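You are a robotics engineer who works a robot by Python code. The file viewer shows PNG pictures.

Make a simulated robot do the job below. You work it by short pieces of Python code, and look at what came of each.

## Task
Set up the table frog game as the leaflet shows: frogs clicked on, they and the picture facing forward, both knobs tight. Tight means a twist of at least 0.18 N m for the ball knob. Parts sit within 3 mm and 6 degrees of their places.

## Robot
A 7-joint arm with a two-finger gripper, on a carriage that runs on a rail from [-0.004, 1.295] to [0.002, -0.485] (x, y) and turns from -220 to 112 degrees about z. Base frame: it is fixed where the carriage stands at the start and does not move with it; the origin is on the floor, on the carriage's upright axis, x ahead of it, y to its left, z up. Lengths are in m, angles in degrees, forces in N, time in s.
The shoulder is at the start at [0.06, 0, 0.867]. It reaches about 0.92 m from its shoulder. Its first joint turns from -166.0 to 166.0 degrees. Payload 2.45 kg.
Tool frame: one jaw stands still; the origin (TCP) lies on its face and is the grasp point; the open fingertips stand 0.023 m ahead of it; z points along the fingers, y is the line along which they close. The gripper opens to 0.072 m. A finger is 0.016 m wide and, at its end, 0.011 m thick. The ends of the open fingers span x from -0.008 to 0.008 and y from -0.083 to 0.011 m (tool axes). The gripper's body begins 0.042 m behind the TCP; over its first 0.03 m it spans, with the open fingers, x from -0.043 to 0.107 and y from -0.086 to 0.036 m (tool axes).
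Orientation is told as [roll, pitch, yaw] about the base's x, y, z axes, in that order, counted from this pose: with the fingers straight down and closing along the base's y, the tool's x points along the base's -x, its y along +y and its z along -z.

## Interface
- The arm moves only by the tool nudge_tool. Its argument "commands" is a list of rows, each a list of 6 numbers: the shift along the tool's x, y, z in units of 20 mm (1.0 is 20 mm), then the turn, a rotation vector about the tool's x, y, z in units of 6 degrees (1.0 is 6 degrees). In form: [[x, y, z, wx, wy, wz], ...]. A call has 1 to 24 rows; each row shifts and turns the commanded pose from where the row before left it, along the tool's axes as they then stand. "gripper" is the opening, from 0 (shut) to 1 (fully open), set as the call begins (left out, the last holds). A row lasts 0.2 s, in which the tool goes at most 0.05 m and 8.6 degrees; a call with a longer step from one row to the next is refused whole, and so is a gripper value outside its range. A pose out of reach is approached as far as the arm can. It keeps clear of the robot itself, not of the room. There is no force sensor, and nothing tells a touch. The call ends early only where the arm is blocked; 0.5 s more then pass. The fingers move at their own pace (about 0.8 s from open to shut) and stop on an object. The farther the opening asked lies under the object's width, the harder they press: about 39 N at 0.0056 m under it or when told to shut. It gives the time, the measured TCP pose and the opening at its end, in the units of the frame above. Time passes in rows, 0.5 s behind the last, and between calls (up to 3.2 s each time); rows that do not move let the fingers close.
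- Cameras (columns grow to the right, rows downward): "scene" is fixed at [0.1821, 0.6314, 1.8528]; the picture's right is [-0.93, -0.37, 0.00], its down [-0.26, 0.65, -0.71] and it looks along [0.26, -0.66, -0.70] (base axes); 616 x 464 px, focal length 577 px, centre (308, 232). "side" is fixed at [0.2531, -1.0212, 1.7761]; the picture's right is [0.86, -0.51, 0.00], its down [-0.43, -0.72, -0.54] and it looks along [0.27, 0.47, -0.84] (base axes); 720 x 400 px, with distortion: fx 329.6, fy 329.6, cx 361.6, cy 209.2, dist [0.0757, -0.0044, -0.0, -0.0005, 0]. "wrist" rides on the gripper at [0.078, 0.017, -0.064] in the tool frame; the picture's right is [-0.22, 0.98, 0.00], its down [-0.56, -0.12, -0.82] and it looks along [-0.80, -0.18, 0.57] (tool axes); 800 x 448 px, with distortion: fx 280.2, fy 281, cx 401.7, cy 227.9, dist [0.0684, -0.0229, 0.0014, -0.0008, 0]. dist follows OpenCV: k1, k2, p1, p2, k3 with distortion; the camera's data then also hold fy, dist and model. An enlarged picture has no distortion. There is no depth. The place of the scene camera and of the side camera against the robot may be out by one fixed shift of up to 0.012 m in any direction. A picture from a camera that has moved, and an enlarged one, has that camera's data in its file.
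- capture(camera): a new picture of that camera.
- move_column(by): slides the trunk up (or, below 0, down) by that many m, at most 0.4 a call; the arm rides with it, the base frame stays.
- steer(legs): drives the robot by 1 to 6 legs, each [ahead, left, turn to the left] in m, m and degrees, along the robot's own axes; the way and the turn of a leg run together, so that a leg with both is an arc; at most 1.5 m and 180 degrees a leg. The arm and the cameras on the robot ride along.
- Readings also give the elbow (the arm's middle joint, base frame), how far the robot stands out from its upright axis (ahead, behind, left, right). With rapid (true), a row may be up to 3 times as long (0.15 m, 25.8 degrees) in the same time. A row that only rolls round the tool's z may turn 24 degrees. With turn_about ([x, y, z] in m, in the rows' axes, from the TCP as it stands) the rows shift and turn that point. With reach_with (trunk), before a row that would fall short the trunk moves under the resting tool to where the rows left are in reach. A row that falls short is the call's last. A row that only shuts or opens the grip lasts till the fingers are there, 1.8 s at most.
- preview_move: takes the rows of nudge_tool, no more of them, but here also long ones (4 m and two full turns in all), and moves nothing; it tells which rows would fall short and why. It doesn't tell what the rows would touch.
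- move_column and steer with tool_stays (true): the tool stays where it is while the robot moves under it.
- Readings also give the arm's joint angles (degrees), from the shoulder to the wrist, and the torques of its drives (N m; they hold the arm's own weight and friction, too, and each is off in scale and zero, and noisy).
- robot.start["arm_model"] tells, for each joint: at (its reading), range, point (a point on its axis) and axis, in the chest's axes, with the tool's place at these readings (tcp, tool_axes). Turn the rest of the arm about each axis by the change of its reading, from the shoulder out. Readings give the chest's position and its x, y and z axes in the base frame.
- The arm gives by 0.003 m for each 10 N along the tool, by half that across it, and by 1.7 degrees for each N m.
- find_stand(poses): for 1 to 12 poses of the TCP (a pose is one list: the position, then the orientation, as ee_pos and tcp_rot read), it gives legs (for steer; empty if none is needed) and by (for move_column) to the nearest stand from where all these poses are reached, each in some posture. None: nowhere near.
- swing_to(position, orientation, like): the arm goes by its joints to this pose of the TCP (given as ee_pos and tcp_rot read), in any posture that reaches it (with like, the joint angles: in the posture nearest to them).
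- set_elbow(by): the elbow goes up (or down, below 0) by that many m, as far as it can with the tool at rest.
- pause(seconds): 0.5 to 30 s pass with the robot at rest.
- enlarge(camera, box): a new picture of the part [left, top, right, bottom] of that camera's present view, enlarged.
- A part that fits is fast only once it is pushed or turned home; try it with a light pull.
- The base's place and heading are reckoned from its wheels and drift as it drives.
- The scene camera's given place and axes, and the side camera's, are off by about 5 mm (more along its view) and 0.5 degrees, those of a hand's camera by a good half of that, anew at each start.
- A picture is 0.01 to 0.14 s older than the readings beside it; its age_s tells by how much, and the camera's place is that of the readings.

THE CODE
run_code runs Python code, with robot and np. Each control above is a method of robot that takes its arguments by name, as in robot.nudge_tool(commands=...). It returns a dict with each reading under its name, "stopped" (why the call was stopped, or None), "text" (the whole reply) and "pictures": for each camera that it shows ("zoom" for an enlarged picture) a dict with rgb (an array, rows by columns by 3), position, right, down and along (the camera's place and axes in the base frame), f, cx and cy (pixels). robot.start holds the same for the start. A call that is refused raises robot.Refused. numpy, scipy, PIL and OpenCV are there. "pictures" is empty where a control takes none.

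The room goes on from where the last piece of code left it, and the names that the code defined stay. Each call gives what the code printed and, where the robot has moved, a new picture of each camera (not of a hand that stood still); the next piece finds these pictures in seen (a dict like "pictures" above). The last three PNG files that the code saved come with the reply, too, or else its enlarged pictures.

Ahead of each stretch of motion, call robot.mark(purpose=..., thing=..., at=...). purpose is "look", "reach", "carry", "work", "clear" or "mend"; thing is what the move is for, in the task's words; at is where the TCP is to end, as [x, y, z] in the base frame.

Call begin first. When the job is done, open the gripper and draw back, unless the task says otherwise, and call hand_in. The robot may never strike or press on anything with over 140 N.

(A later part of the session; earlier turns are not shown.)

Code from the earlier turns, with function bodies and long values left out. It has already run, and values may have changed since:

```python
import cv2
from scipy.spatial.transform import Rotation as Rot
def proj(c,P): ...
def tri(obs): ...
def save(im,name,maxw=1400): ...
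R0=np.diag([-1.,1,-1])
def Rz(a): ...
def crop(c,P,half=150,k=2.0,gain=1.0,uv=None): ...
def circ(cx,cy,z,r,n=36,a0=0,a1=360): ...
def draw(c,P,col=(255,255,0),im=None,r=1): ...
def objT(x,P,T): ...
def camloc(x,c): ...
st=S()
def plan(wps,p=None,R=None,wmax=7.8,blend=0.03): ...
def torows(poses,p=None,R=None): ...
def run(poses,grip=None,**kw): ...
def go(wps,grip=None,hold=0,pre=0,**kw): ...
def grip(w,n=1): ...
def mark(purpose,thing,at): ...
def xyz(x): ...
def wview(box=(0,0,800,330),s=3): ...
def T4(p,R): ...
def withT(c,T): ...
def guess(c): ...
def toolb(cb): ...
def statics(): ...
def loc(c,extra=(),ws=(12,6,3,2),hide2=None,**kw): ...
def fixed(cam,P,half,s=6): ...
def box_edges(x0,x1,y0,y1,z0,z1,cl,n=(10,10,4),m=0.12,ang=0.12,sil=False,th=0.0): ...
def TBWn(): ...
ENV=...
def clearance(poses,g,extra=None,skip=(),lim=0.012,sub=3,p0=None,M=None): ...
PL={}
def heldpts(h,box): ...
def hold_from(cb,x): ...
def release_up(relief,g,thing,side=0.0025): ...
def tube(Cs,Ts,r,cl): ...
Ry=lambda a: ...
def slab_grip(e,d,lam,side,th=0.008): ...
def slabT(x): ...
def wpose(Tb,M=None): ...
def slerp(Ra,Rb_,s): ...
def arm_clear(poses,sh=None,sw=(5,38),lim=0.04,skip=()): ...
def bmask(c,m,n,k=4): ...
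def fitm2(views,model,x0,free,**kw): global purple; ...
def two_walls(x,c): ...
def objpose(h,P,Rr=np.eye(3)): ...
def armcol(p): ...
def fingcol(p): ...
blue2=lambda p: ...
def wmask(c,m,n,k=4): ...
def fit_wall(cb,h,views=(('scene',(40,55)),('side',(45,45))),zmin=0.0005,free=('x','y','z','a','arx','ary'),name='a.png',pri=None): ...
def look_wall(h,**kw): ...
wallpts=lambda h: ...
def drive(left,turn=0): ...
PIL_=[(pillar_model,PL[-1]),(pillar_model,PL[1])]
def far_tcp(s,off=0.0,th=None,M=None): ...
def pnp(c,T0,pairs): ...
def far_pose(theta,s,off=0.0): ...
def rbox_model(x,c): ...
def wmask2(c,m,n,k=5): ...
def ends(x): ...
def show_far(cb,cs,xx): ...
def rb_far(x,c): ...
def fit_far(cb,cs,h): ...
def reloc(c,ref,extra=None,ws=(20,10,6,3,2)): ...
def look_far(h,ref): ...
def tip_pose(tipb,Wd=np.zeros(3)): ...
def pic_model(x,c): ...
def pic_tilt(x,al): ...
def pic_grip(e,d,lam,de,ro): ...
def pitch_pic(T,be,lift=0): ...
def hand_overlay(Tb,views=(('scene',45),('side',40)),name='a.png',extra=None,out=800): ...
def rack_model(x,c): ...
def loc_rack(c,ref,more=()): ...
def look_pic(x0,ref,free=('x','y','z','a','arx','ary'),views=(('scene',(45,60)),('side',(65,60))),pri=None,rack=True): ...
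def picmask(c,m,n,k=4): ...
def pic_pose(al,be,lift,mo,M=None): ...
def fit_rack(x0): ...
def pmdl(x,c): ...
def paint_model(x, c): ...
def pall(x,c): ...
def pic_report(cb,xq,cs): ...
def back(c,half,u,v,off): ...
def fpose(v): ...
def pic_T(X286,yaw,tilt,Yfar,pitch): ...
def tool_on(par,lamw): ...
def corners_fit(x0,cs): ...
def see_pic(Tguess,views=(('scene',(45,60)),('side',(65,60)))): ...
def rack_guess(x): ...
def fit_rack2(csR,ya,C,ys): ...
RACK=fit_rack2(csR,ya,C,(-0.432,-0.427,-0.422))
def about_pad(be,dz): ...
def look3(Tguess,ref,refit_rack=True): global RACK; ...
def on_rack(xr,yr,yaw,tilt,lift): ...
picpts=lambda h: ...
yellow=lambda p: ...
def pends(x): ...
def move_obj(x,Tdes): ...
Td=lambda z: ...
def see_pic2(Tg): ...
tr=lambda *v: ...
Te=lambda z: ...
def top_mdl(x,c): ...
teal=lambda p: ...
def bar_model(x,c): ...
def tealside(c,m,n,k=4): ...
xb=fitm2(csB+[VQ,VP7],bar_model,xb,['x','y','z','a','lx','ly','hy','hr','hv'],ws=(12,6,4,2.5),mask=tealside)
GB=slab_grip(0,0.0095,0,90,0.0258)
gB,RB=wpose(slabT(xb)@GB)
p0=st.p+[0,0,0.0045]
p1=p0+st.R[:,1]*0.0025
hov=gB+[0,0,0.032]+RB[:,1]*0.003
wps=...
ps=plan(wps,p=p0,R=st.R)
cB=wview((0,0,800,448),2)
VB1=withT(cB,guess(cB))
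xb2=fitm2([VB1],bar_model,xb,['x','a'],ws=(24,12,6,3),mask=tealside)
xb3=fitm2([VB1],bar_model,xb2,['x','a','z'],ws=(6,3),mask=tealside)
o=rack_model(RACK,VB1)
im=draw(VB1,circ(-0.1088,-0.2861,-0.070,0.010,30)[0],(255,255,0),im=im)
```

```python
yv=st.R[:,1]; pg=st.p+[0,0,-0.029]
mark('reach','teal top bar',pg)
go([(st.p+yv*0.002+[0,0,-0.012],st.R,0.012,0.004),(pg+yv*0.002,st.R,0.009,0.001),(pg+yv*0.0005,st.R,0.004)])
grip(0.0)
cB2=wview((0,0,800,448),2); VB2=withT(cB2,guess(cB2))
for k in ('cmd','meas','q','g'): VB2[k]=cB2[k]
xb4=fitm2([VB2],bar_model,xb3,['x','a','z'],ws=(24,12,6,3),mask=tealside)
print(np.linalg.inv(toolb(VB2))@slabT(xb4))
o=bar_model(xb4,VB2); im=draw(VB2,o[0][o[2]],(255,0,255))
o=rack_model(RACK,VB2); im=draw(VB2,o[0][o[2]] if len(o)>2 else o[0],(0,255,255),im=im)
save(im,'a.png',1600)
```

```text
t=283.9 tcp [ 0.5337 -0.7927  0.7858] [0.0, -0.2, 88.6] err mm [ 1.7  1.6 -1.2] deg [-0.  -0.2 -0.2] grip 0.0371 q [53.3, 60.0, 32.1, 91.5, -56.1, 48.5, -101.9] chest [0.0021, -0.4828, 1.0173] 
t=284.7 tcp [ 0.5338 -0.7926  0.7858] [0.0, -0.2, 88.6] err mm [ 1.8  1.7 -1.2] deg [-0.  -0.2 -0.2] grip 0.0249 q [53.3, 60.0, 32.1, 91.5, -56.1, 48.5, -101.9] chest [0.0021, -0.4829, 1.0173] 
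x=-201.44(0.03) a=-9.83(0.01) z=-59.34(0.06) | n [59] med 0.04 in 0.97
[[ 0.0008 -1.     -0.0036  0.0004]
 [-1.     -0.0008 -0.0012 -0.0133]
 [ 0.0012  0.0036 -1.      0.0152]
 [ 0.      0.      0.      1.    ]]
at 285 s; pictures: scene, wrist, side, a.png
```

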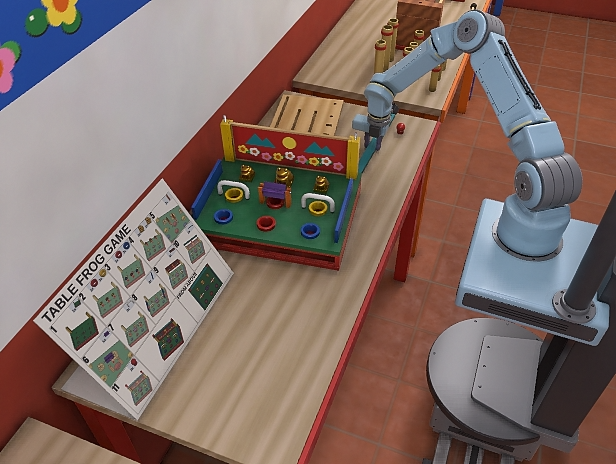

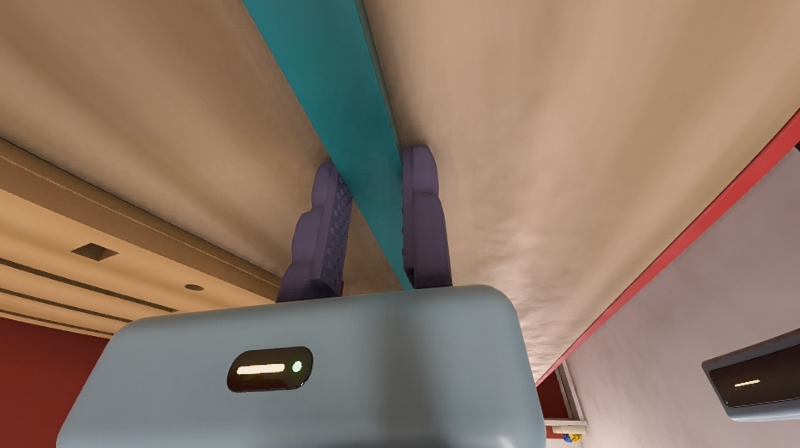

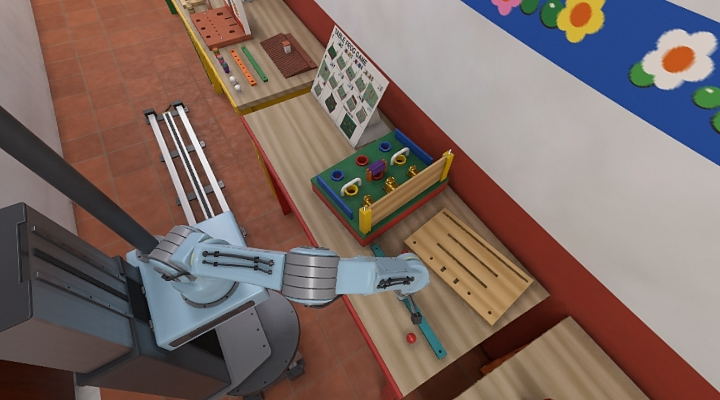

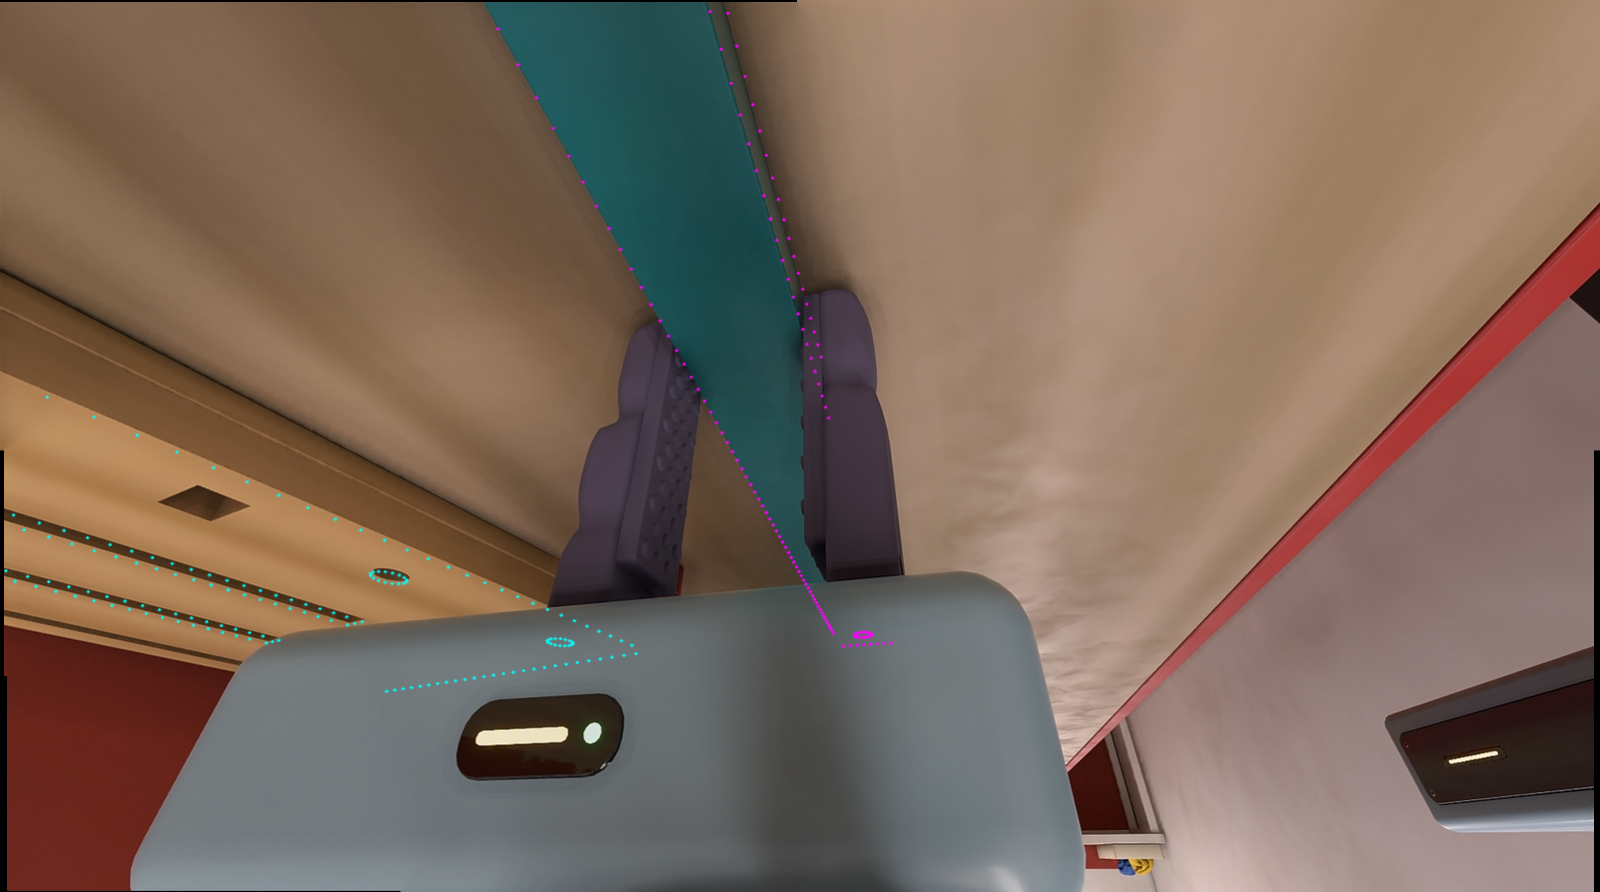

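```python
hB=hold_from(VB2,xb4); hB['x']=0.0
# clean hold
print(xyz(hB)); 
barpts=heldpts(hB,(-0.013,0.013,-0.195,0.195,-0.012,0))
RBf=Rz(-90)
def barpose(X,Y,Z,a,tilt=0): return objpose(hB,[X,Y,Z],Ry(tilt)@Rz(a))
pH,RH=barpose(0,-0.155,0.012+0.156,-90)
print(pH,Rot.from_matrix(RH@R0.T).as_euler('xyz',degrees=True))
w1=barpose(-0.198,-0.390,0.02,-11); w2=barpose(-0.12,-0.33,0.175,-48); w3=barpose(-0.02,-0.19,0.185,-86)
wps=[(st.p+[0,0,0.02],st.R,0.02,0.01),(w1[0],w1[1],0.035,0.05),(w2[0],w2[1],0.04,0.07),(w3[0],w3[1],0.035,0.03),(pH,RH,0.02)]
ps=plan(wps,wmax=6.5)
b=clearance(ps,0.025,barpts,lim=0.03); arm_clear(ps)
print(robot.preview_move(commands=torows(ps[:24]))['text'][:500])
print({k:v[5] for k,v in ENV.items()}); save(np.zeros((10,10,3),np.uint8),'a.png')
```

```text
[ 0.     -0.0133  0.0152]
[ 0.712  -0.523   1.0121] [-0.0673 -0.2055  8.3741]
clearance: held-table 3.4@1, fix-table 8.2@1, mov-table 8.2@1, held-studR 9.0@18, held-studL 9.0@18, held-board 17.1@1, held-knob1 22.4@1, held-pillarR 23.7@4, held-panel 24.7@8, held-roomwall 28.2@18 | rows 18
arm: all > 40 mm | max wrist 0.6739
every row is in reach
{'pillarR': 0.125, 'pillarL': 0.125, 'studR': 0.147, 'studL': 0.147, 'board': 0, 'table': -0.07, 'frog1': 0.047, 'frog2': 0.058, 'rack': -0.0513, 'ring-10': 0.01, 'ring-11': 0.01, 'ring00': 0.01, 'ring01': 0.01, 'ring10': 0.01, 'ring11': 0.01, 'frog3': 0.047, 'knob2': -0.034, 'knob1': -0.034, 'postL': 0.054, 'postR': 0.054, 'mill': 0.064, 'axle': 0.048, 'archL': 0.036, 'archR': 0.052, 'wallR': 0.041, 'archL2': 0.044, 'archL3': 0.052, 'wallL': 0.0415, 'panel': 0.124}
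at 285 s; pictures: scene, wrist, side, a.png
```

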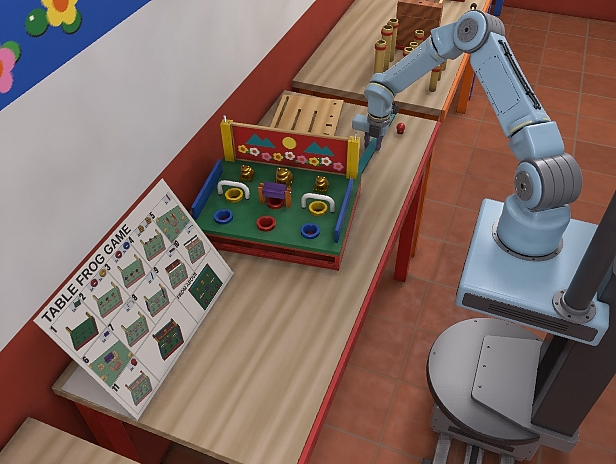

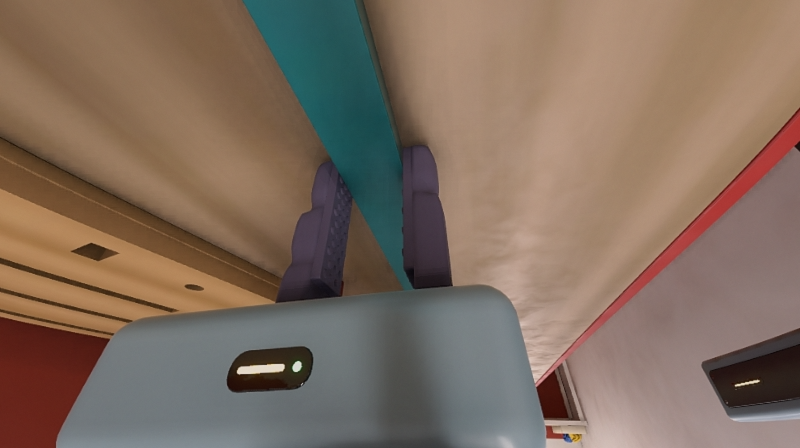

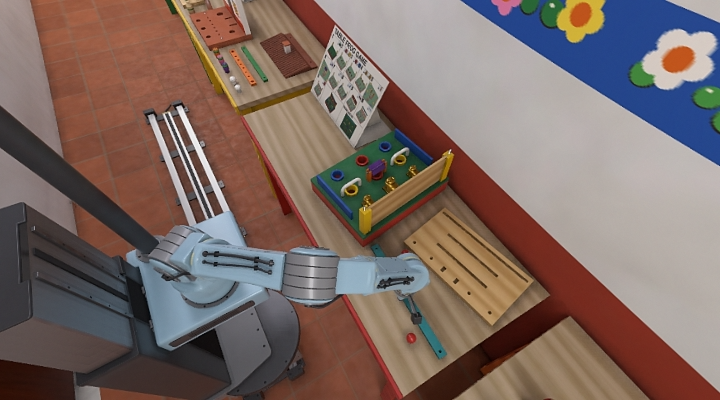

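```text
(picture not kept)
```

```python
mark('carry','teal top bar',pH)
run(ps)
def bar_views(z=0.15,half=14):
    return {(v,s):fixed(v,[s*0.18,-0.155,z],half if v=='scene' else half*0.8,6) for v in ('scene','side') for s in (-1,1)}
def show_ends(V,x,name='a.png',z=0.15,extra=True):
    rows=[]
    for v in ('scene','side'):
        r=[]
        for s in (-1,1):
            c=V[(v,s)]; hf=84 if v=='scene' else 60; cc=crop(c,[s*0.18,-0.155,z],hf,350/hf,1.3)
            if x is not None:
                o=bar_model(x,c); cc['rgb']=draw(cc,o[0][o[2]],(255,0,255))
            if extra: cc['rgb']=draw(cc,np.array([[s*0.18,-0.155,zz] for zz in np.arange(0.125,0.1461,0.003)]),(255,0,0))
            r.append(cv2.resize(cc['rgb'],(700,700)))
        rows.append(np.hstack(r))
    save(np.vstack(rows),name)
VE=bar_views()
xh0=dict(xb,x=0,y=-0.155,z=0.168,a=-90.,arx=0.,ary=0.)
show_ends(VE,xh0)
```

```text
t=288.8 tcp [ 0.7114 -0.5226  1.0124] [0.0, -0.1, 8.6] err mm [-0.6  0.4  0.3] deg [-0.1  0.1 -0.2] grip 0.0249 q [13.3, 50.4, 22.4, 58.8, -43.4, 87.7, -27.9] chest [0.0017, -0.4827, 1.0172]
at 289 s; pictures: scene, wrist, side, a.png
```

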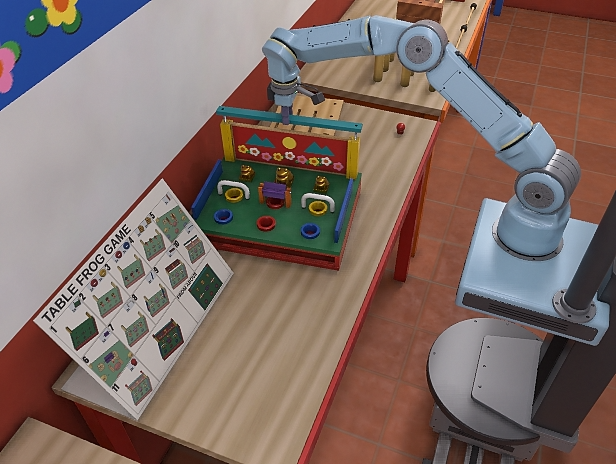

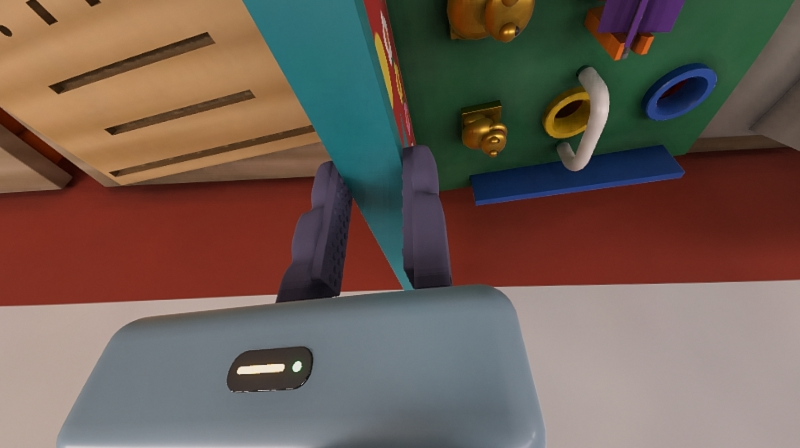

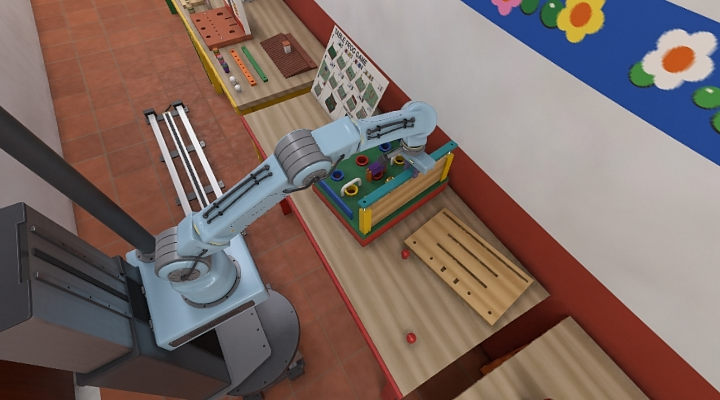

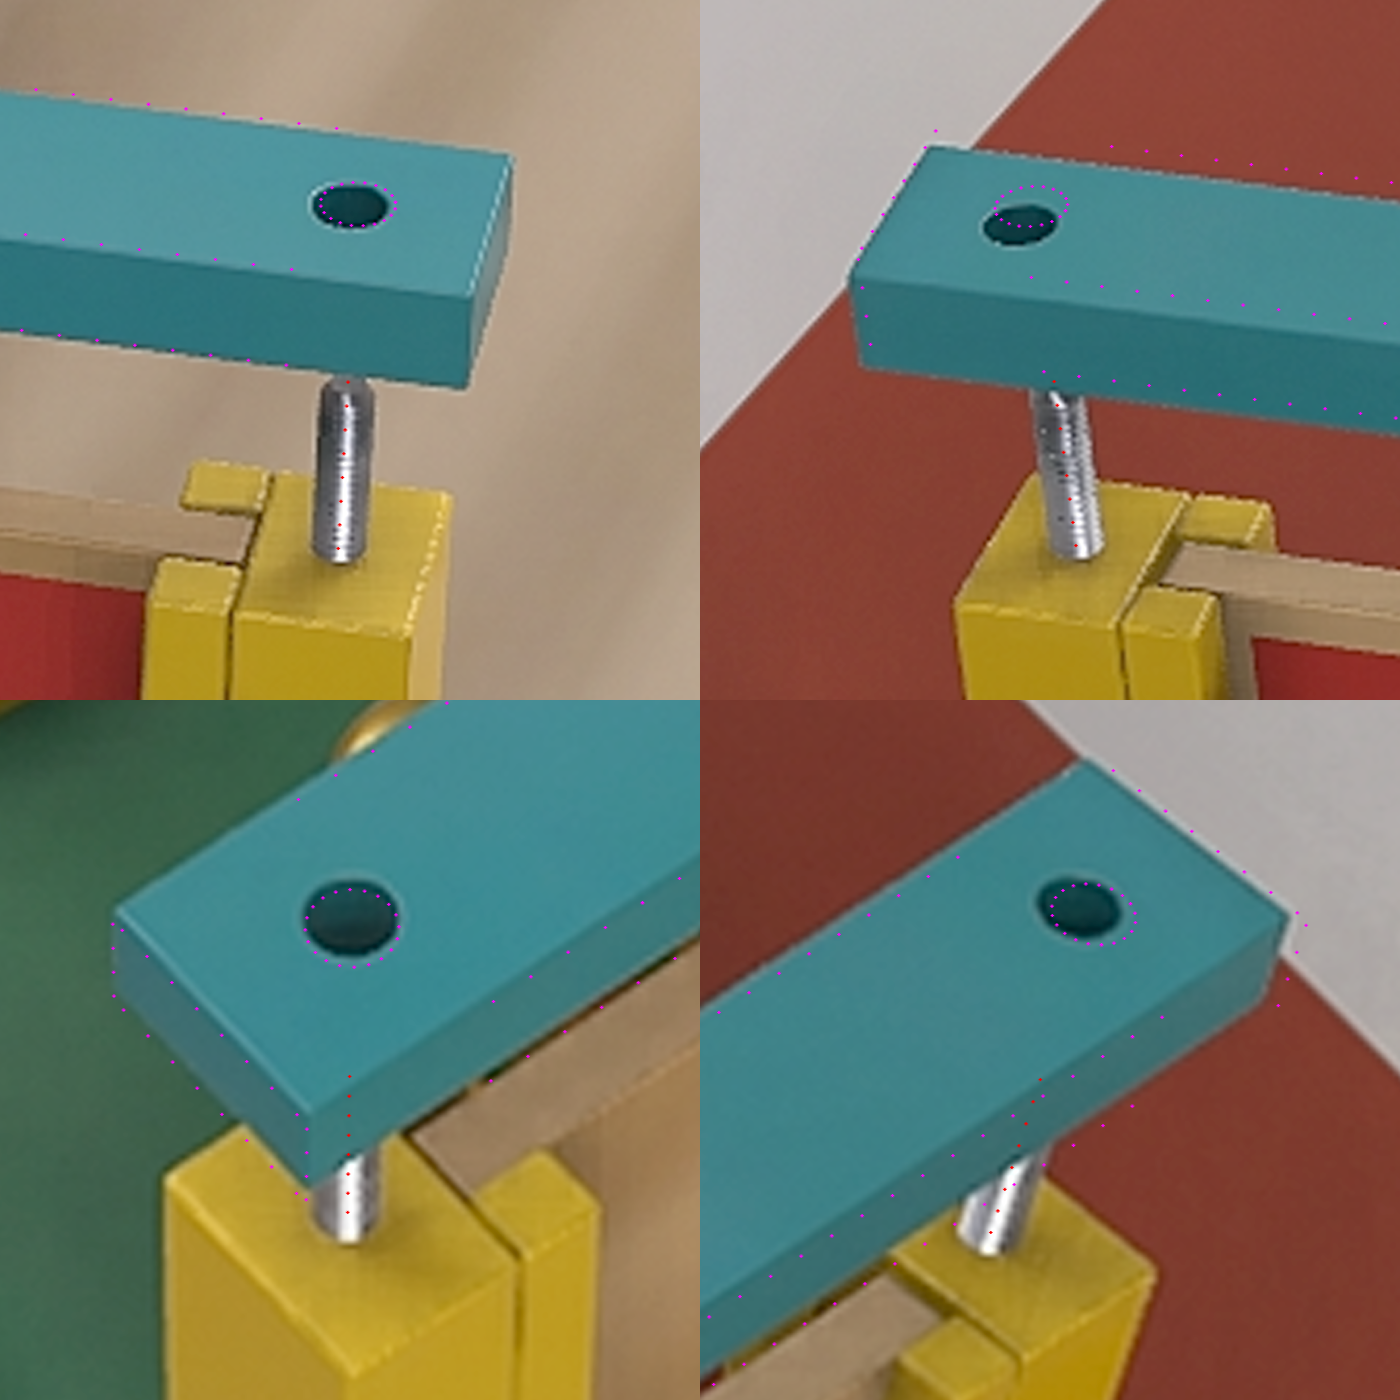

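```python
def hole_model(x,c):
    return circ(x['x'],x['y'],x['z'],x['r'],32)
def stud_model(x,c):
    z=np.linspace(x['z0'],x['z1'],14); Cs=np.c_[0*z+x['x'],0*z+x['y'],z]
    P,T=tube(Cs,np.tile([0,0,1.],(len(z),1)),x['r'],c['position']); return P,T
def hole_px(c,P0,R=16):
    u,v=proj(c,P0)[0]; im=c['rgb'].astype(float); g=im[...,1]
    Y,X=np.mgrid[:g.shape[0],:g.shape[1]]
    for _ in range(3):
        m=((X-u)**2+(Y-v)**2<R*R)
        hi=np.percentile(g[m],80); lo=np.percentile(g[m],3)
        w=np.clip((hi-g)/(hi-lo)*2-0.5,0,1)*m
        u,v=(w*X).sum()/w.sum(),(w*Y).sum()/w.sum()
    return u,v
STUD={}
for s in (-1,1):
    vs_=[VE[('scene',s)],VE[('side',s)]]
    STUD[s]=fitm2(vs_,stud_model,dict(x=s*0.18,y=-0.155,r=0.003,z0=0.126,z1=0.135),['x','y','r'],ws=(5,3))
def holes(V,z):
    out={}
    for s in (-1,1):
        obs=[(V[(v,s)],hole_px(V[(v,s)],[s*0.18,-0.155,z],R)) for v,R in (('scene',17),('side',15))]
        P=tri(obs); P=P[0] if isinstance(P,tuple) else P
        x=fitm2([o[0] for o in obs],hole_model,dict(x=P[0],y=P[1],z=P[2],r=0.004),['x','y','z','r'],ws=(3,2),verbose=False)
        out[s]=xyz(x); print(s,(P*1000).round(2),(xyz(x)*1000).round(2),'r %.2f'%(x['r']*1000),' rel. stud',((xyz(x)[:2]-[STUD[s]['x'],STUD[s]['y']])*1000).round(2))
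    return out
HO=holes(VE,0.168); save(np.zeros((10,10,3),np.uint8),'a.png')
```

```text
x=-180.36(0.04) y=-155.80(0.06) r=0.86(0.03) | n [17, 25] med 0.05 in 0.93
x=179.24(0.03) y=-153.40(0.06) r=2.92(0.03) | n [28, 22] med 0.06 in 0.74
-1 [-179.31 -154.    168.35] [-179.39 -154.2   168.1 ] r 3.76  rel. stud [0.97 1.61]
1 [ 178.62 -154.66  171.37] [ 176.21 -155.53  171.65] r 3.63  rel. stud [-3.03 -2.13]
at 289 s; pictures: a.png
```

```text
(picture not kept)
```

```python
print(PL)
def barend_model(x,c):
    y=dict(xb,a=x['a'],arx=0,ary=0); s=x['s']; cen=xyz(x)-np.array([np.cos(np.radians(x['a']+90)),np.sin(np.radians(x['a']+90)),0])*s*0.18
    y.update(x=cen[0],y=cen[1],z=cen[2],hy=0.18,ly=0.39,lx=x['lx'],hv=0.012,hr=x['hr'])
    cl=camloc(y,c); lo,hi=(0.15,0.195) if s>0 else (-0.195,-0.15)
    P,T,V=box_edges(-y['lx']/2,y['lx']/2,lo,hi,-0.012,0,cl,(14,24,6),m=0.06,ang=0.1)
    V&=np.abs(P[:,1])>0.1501
    Q,Tq_=circ(0,s*0.18,0,y['hr'],32)
    return objT(y,np.vstack([P,Q]),np.vstack([T,Tq_]))+(np.r_[V,np.ones(len(Q),bool)],)
def fit_ends(V,z0,verbose=True):
    out={}
    for s in (-1,1):
        vs_=[V[('scene',s)],V[('side',s)]]
        z=z0[s] if isinstance(z0,dict) else z0
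        obs=[(c,hole_px(c,[s*0.18,-0.155,z],R)) for c,R in zip(vs_,(17,15))]; P=tri(obs); P=P[0] if isinstance(P,tuple) else P
        out[s]=fitm2(vs_,barend_model,dict(x=P[0],y=P[1],z=P[2],a=-90.,s=s,lx=0.026,hr=0.004),['x','y','z'],ws=(6,4,2.5),verbose=verbose)
    return out
BE=fit_ends(VE,0.168)
def show_ends2(V,BE,name='a.png',z=0.15):
    rows=[]
    for v in ('scene','side'):
        r=[]
        for s in (-1,1):
            c=V[(v,s)]; hf=84 if v=='scene' else 60; cc=crop(c,[s*0.18,-0.155,z],hf,350/hf,1.3)
            if BE:
                o=barend_model(BE[s],cc); cc['rgb']=draw(cc,o[0][o[2]],(255,0,255))
            cc['rgb']=draw(cc,stud_model(dict(STUD[s],z1=0.146),cc)[0],(255,0,0)); cc['rgb']=draw(cc,circ(STUD[s]['x'],STUD[s]['y'],0.125,0.003,16)[0],(255,0,0))
            r.append(cv2.resize(cc['rgb'],(700,700)))
        rows.append(np.hstack(r))
    save(np.vstack(rows),name)
def yellowout(c,m,n,k=3):
    im=c['rgb']; H,W=im.shape[:2]; res=[]
    for sg in (-1,1):
        q=np.clip((m+sg*k*n).astype(int),0,[W-1,H-1]); p=im[q[:,1],q[:,0]].astype(float); res.append((p[:,2]<0.55*p[:,1])&(p[:,1]>0.7*p[:,0]))
    return res[0]^res[1]
for s in (-1,1):
    vs_=[VE[('scene',s)],VE[('side',s)]]
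    def m_(x,c):
        P,T=stud_model(x,c); Q,U=circ(x['x'],x['y'],x['z'],x['r'],24); d=c['position']-xyz(x); vis=(Q-xyz(x))[:,:2]@d[:2]>0
        return np.vstack([P,Q]),np.vstack([T,U]),np.r_[np.ones(len(P),bool),vis]
    STUD[s]=fitm2(vs_,m_,dict(x=s*0.18,y=-0.155,z=0.125,r=0.003,z0=0.1255,z1=0.133),['x','y','z'],ws=(3,2),mask=yellowout)
show_ends2(VE,BE)
```

```text
{-1: {'s': -1, 'xi': 0.1623198628002399, 'xg': 0.17136542816246667, 'xo': 0.1898667216783469, 'yc': -0.15480118772831936, 'hw': 0.012672551138845531, 'gw': 0.0048337423937408865, 'H': 0.12460353801443147}, 1: {'s': 1, 'xi': 0.16230000776919523, 'xg': 0.17070457114299942, 'xo': 0.18948814692331215, 'yc': -0.15507341007156303, 'hw': 0.012848850494010867, 'gw': 0.004766574824642396, 'H': 0.12477642130284396}}
x=-179.18(0.03) y=-154.13(0.03) z=168.02(0.03) | n [142, 141] med 0.34 in 0.93
x=176.00(0.11) y=-155.29(0.06) z=171.62(0.09) | n [31, 123] med 0.37 in 0.88
x=-180.10(0.03) y=-154.83(0.07) z=125.73(0.08) | n [40, 19] med 0.24 in 0.98
x=179.93(0.05) y=-154.98(0.10) z=125.49(0.08) | n [39, 9] med 0.13 in 1.00
at 289 s; pictures: a.png
```

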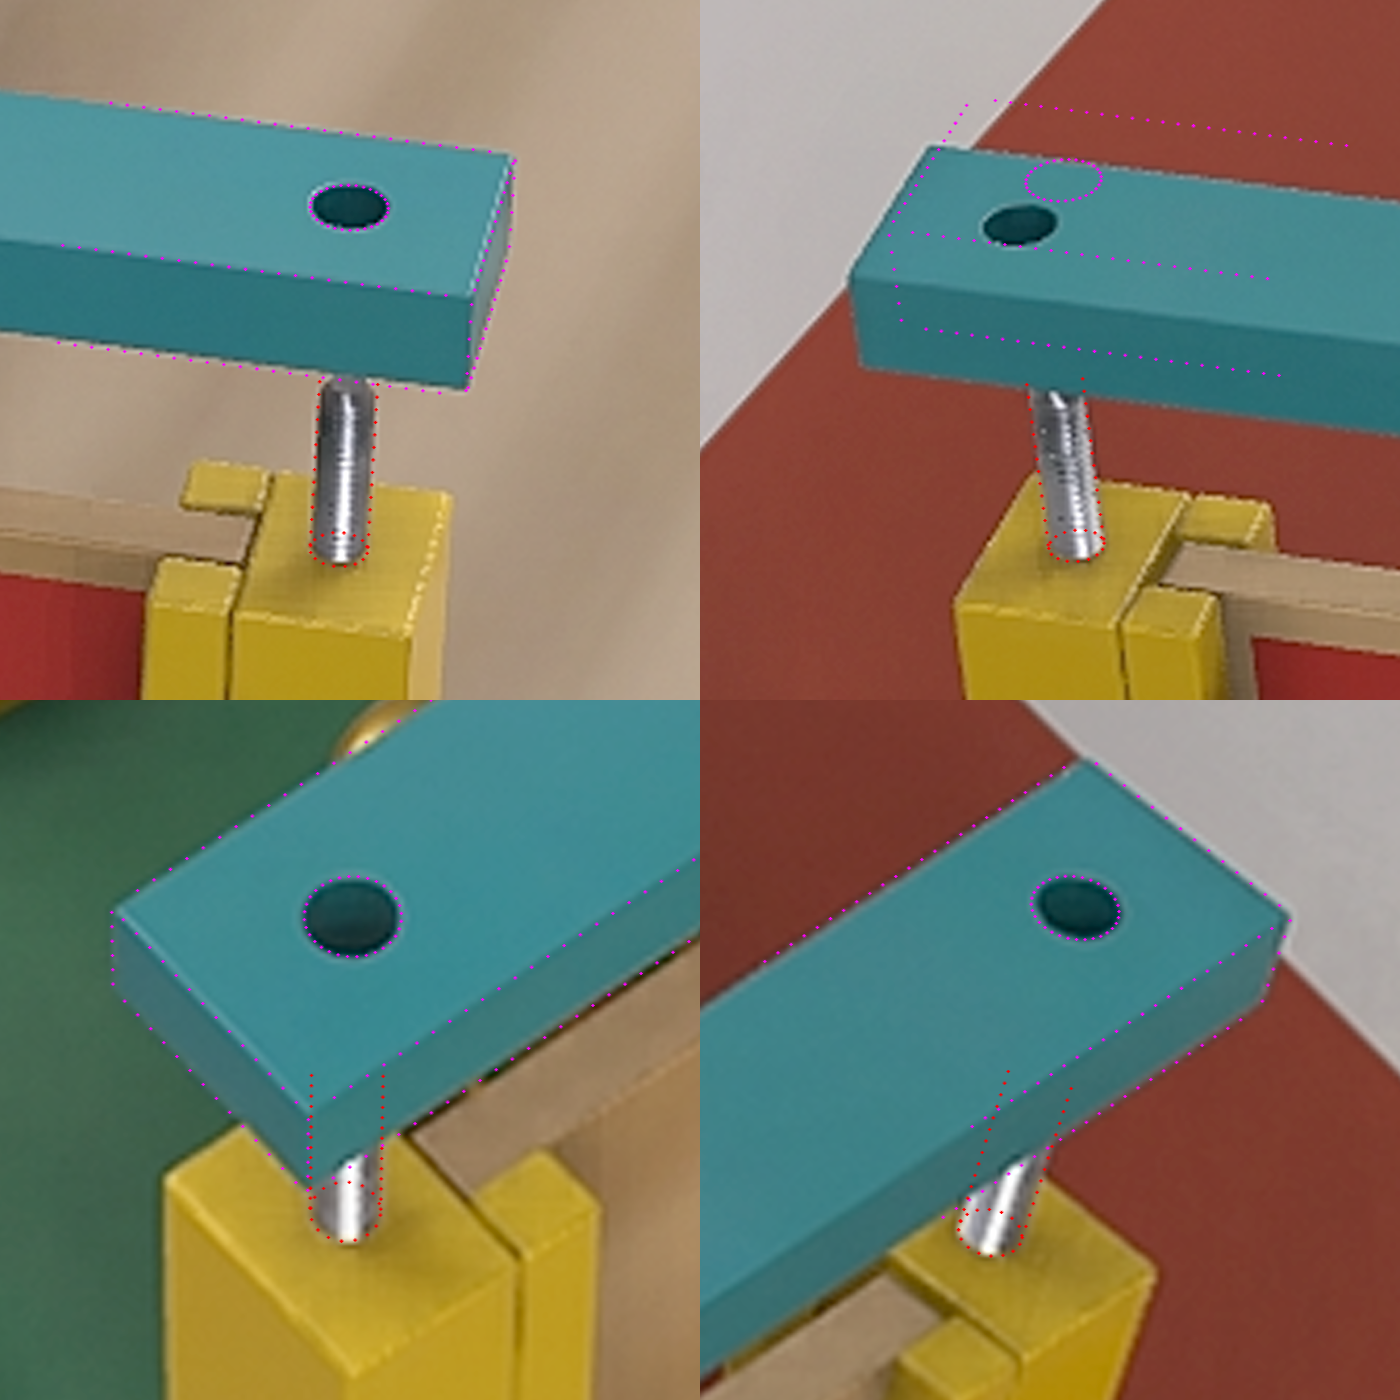

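```python
def hole_px(c,P0,R=16):
    u,v=proj(c,P0)[0]; im=c['rgb'].astype(float); g=im[...,1]
    Y,X=np.mgrid[:g.shape[0],:g.shape[1]]; tl_=im[...,2]>im[...,0]+8
    for _ in range(4):
        m=((X-u)**2+(Y-v)**2<R*R)&tl_
        hi=np.percentile(g[m],80); lo=np.percentile(g[m],3)
        w=np.clip((hi-g)/(hi-lo)*2-0.6,0,1)*m
        u,v=(w*X).sum()/w.sum(),(w*Y).sum()/w.sum()
    return u,v
BE=fit_ends(VE,0.168)
def bar_report(BE):
    for s in (-1,1): print(s,'hole-stud',((xyz(BE[s])[:2]-xyz(STUD[s])[:2])*1000).round(2),'bottom z %.1f'%((BE[s]['z']-0.012)*1000))
bar_report(BE); show_ends2(VE,BE)
```

```text
x=-179.18(0.03) y=-154.13(0.03) z=168.02(0.03) | n [142, 141] med 0.34 in 0.93
x=180.27(0.04) y=-152.91(0.03) z=166.96(0.03) | n [124, 123] med 0.27 in 0.99
-1 hole-stud [0.92 0.69] bottom z 156.0
1 hole-stud [0.35 2.08] bottom z 155.0
at 289 s; pictures: a.png
```

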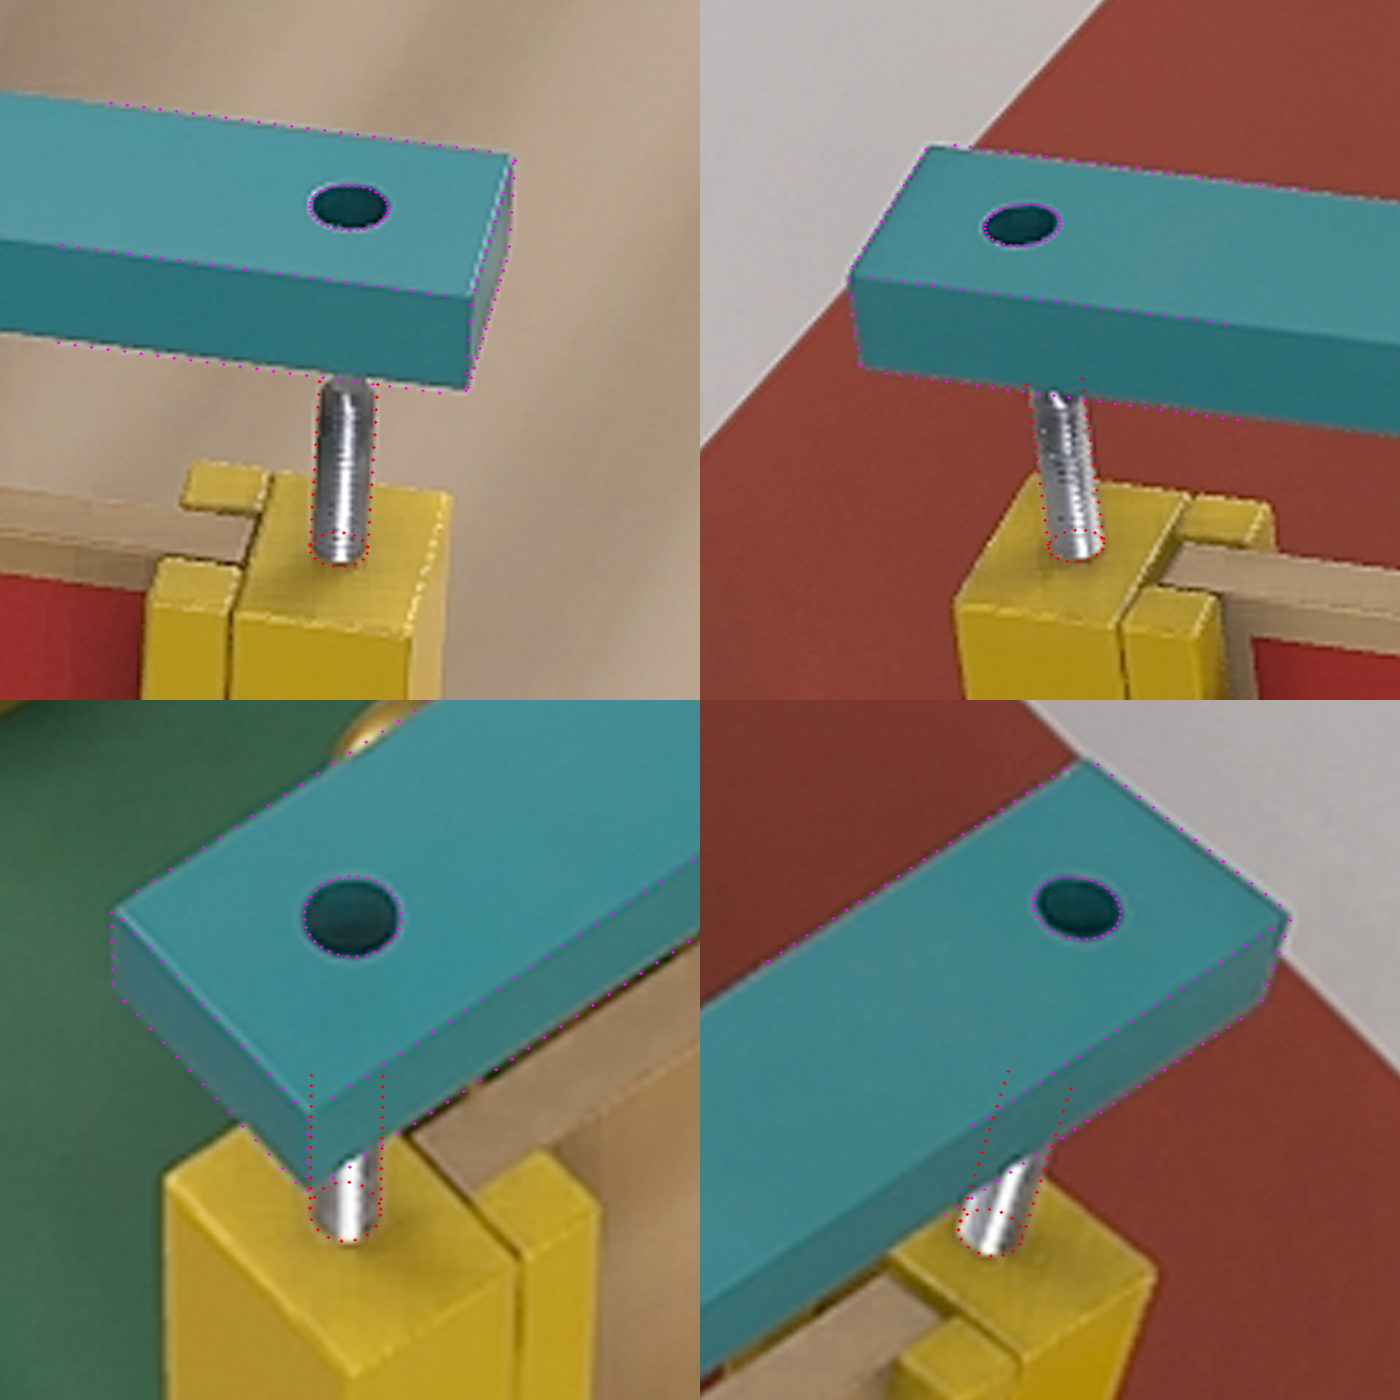

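```python
def bar_T(BE):
    a,b=xyz(BE[-1]),xyz(BE[1]); ex=(b-a)/np.linalg.norm(b-a); ey=np.cross([0,0,1.],ex); ey/=np.linalg.norm(ey); return T4((a+b)/2,np.c_[ex,ey,np.cross(ex,ey)])
def bar_des(z):
    d={s:dict(x=STUD[s]['x'],y=STUD[s]['y'],z=z+0.012) for s in (-1,1)}; return bar_T(d)
def corr(Tnow,Tdes):
    D=TBWn()@Tdes@np.linalg.inv(Tnow)@np.linalg.inv(TBWn()); T=D@T4(st.p,st.R); return T[:3,3],T[:3,:3]
p,R=corr(bar_T(BE),bar_des(0.1485))
mark('carry','teal top bar',p)
go([(p,R,0.004)])
VE=bar_views(); BE=fit_ends(VE,0.1605); bar_report(BE); show_ends2(VE,BE)
```

```text
t=289.4 tcp [ 0.7124 -0.5239  1.0041] [0.1, -0.5, 8.0] err mm [ 0.9  0.5 -1. ] deg [-0.2 -0.1  0.2] grip 0.0249 q [14.6, 50.8, 24.5, 60.1, -44.4, 85.9, -25.7] chest [0.0019, -0.4825, 1.0172] 
x=-179.27(0.04) y=-153.63(0.04) z=159.43(0.04) | n [142, 141] med 0.37 in 0.97
x=180.41(0.06) y=-155.25(0.03) z=161.27(0.03) | n [123, 120] med 0.34 in 0.96
-1 hole-stud [0.83 1.19] bottom z 147.4
1 hole-stud [ 0.48 -0.27] bottom z 149.3
at 289 s; pictures: scene, wrist, side, a.png
```

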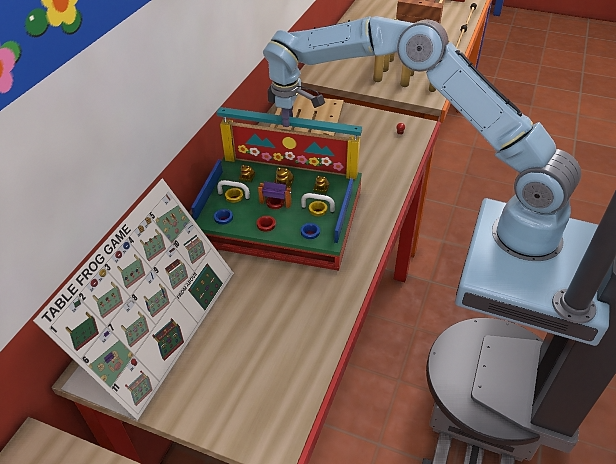

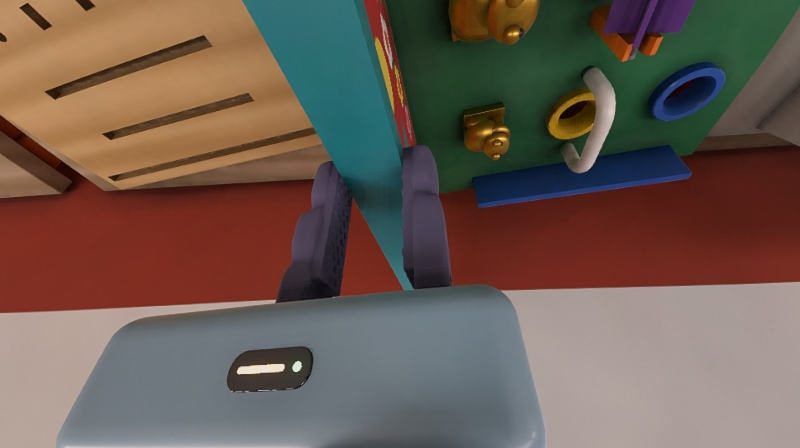

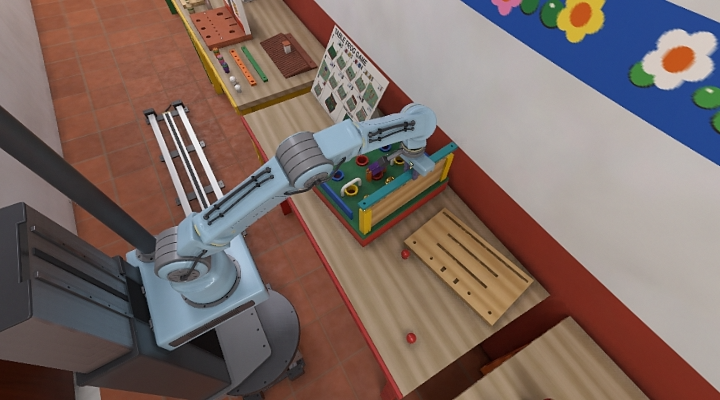

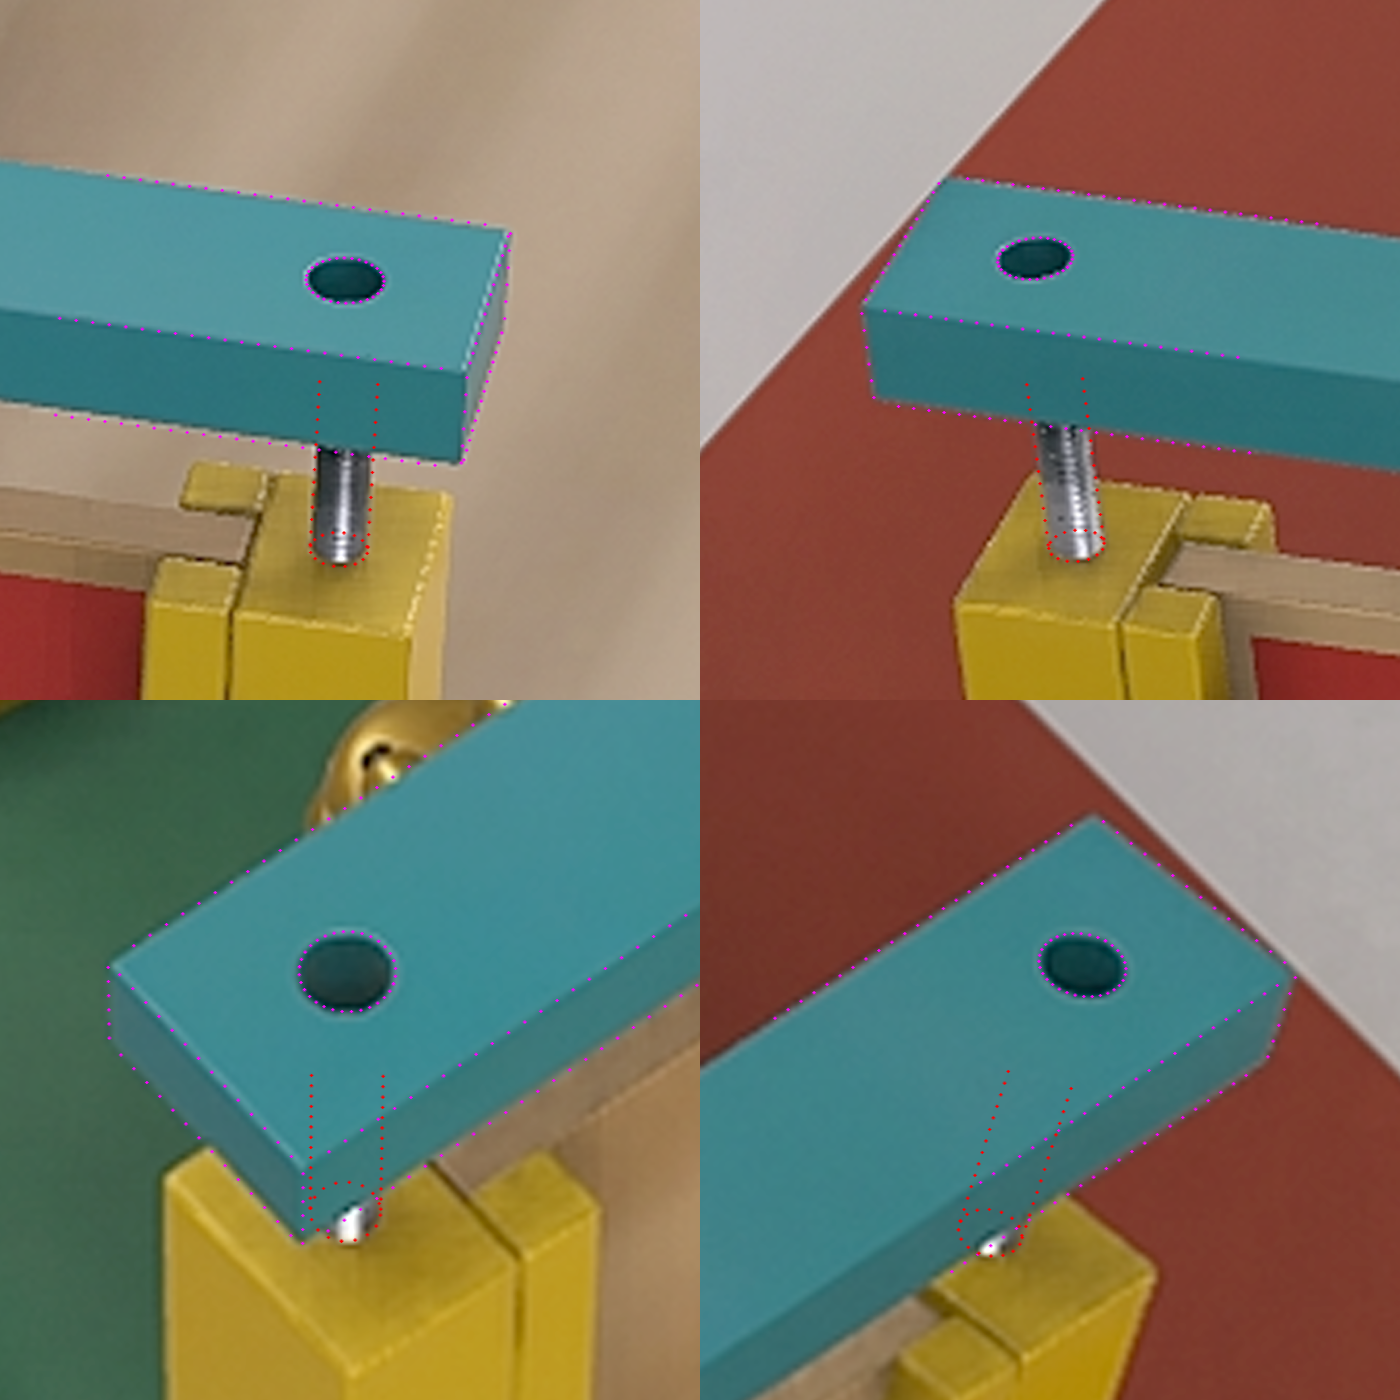

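```python
Rb_=TBWn()[:3,:3]
p1=st.p+Rb_@[-0.0007,-0.0006,-0.0006]; R1=Rz(0.1)@st.R
run([(p1,R1),(p1+[0,0,-0.002],R1),(p1+[0,0,-0.004],R1),(p1+[0,0,-0.006],R1)])
VE=bar_views(); BE=fit_ends(VE,0.155); bar_report(BE); show_ends2(VE,BE); print(st.last['joint torques'])
```

```text
t=290.7 tcp [ 0.7117 -0.5252  0.9971] [0.1, -0.2, 8.2] err mm [ 0.8 -0.1 -1.4] deg [-0.2  0.2  0.1] grip 0.0249 q [14.7, 51.1, 24.4, 60.6, -44.4, 85.2, -25.6] chest [0.0019, -0.4825, 1.0172] 
x=-180.08(0.03) y=-155.25(0.03) z=153.53(0.03) | n [141, 141] med 0.31 in 0.98
x=179.48(0.04) y=-156.00(0.02) z=153.86(0.03) | n [124, 123] med 0.25 in 1.00
-1 hole-stud [ 0.03 -0.42] bottom z 141.5
1 hole-stud [-0.45 -1.01] bottom z 141.9
[-0.11, -33.14, 2.26, -7.89, -0.27, -0.01, -0.02]
at 291 s; pictures: scene, wrist, side, a.png
```

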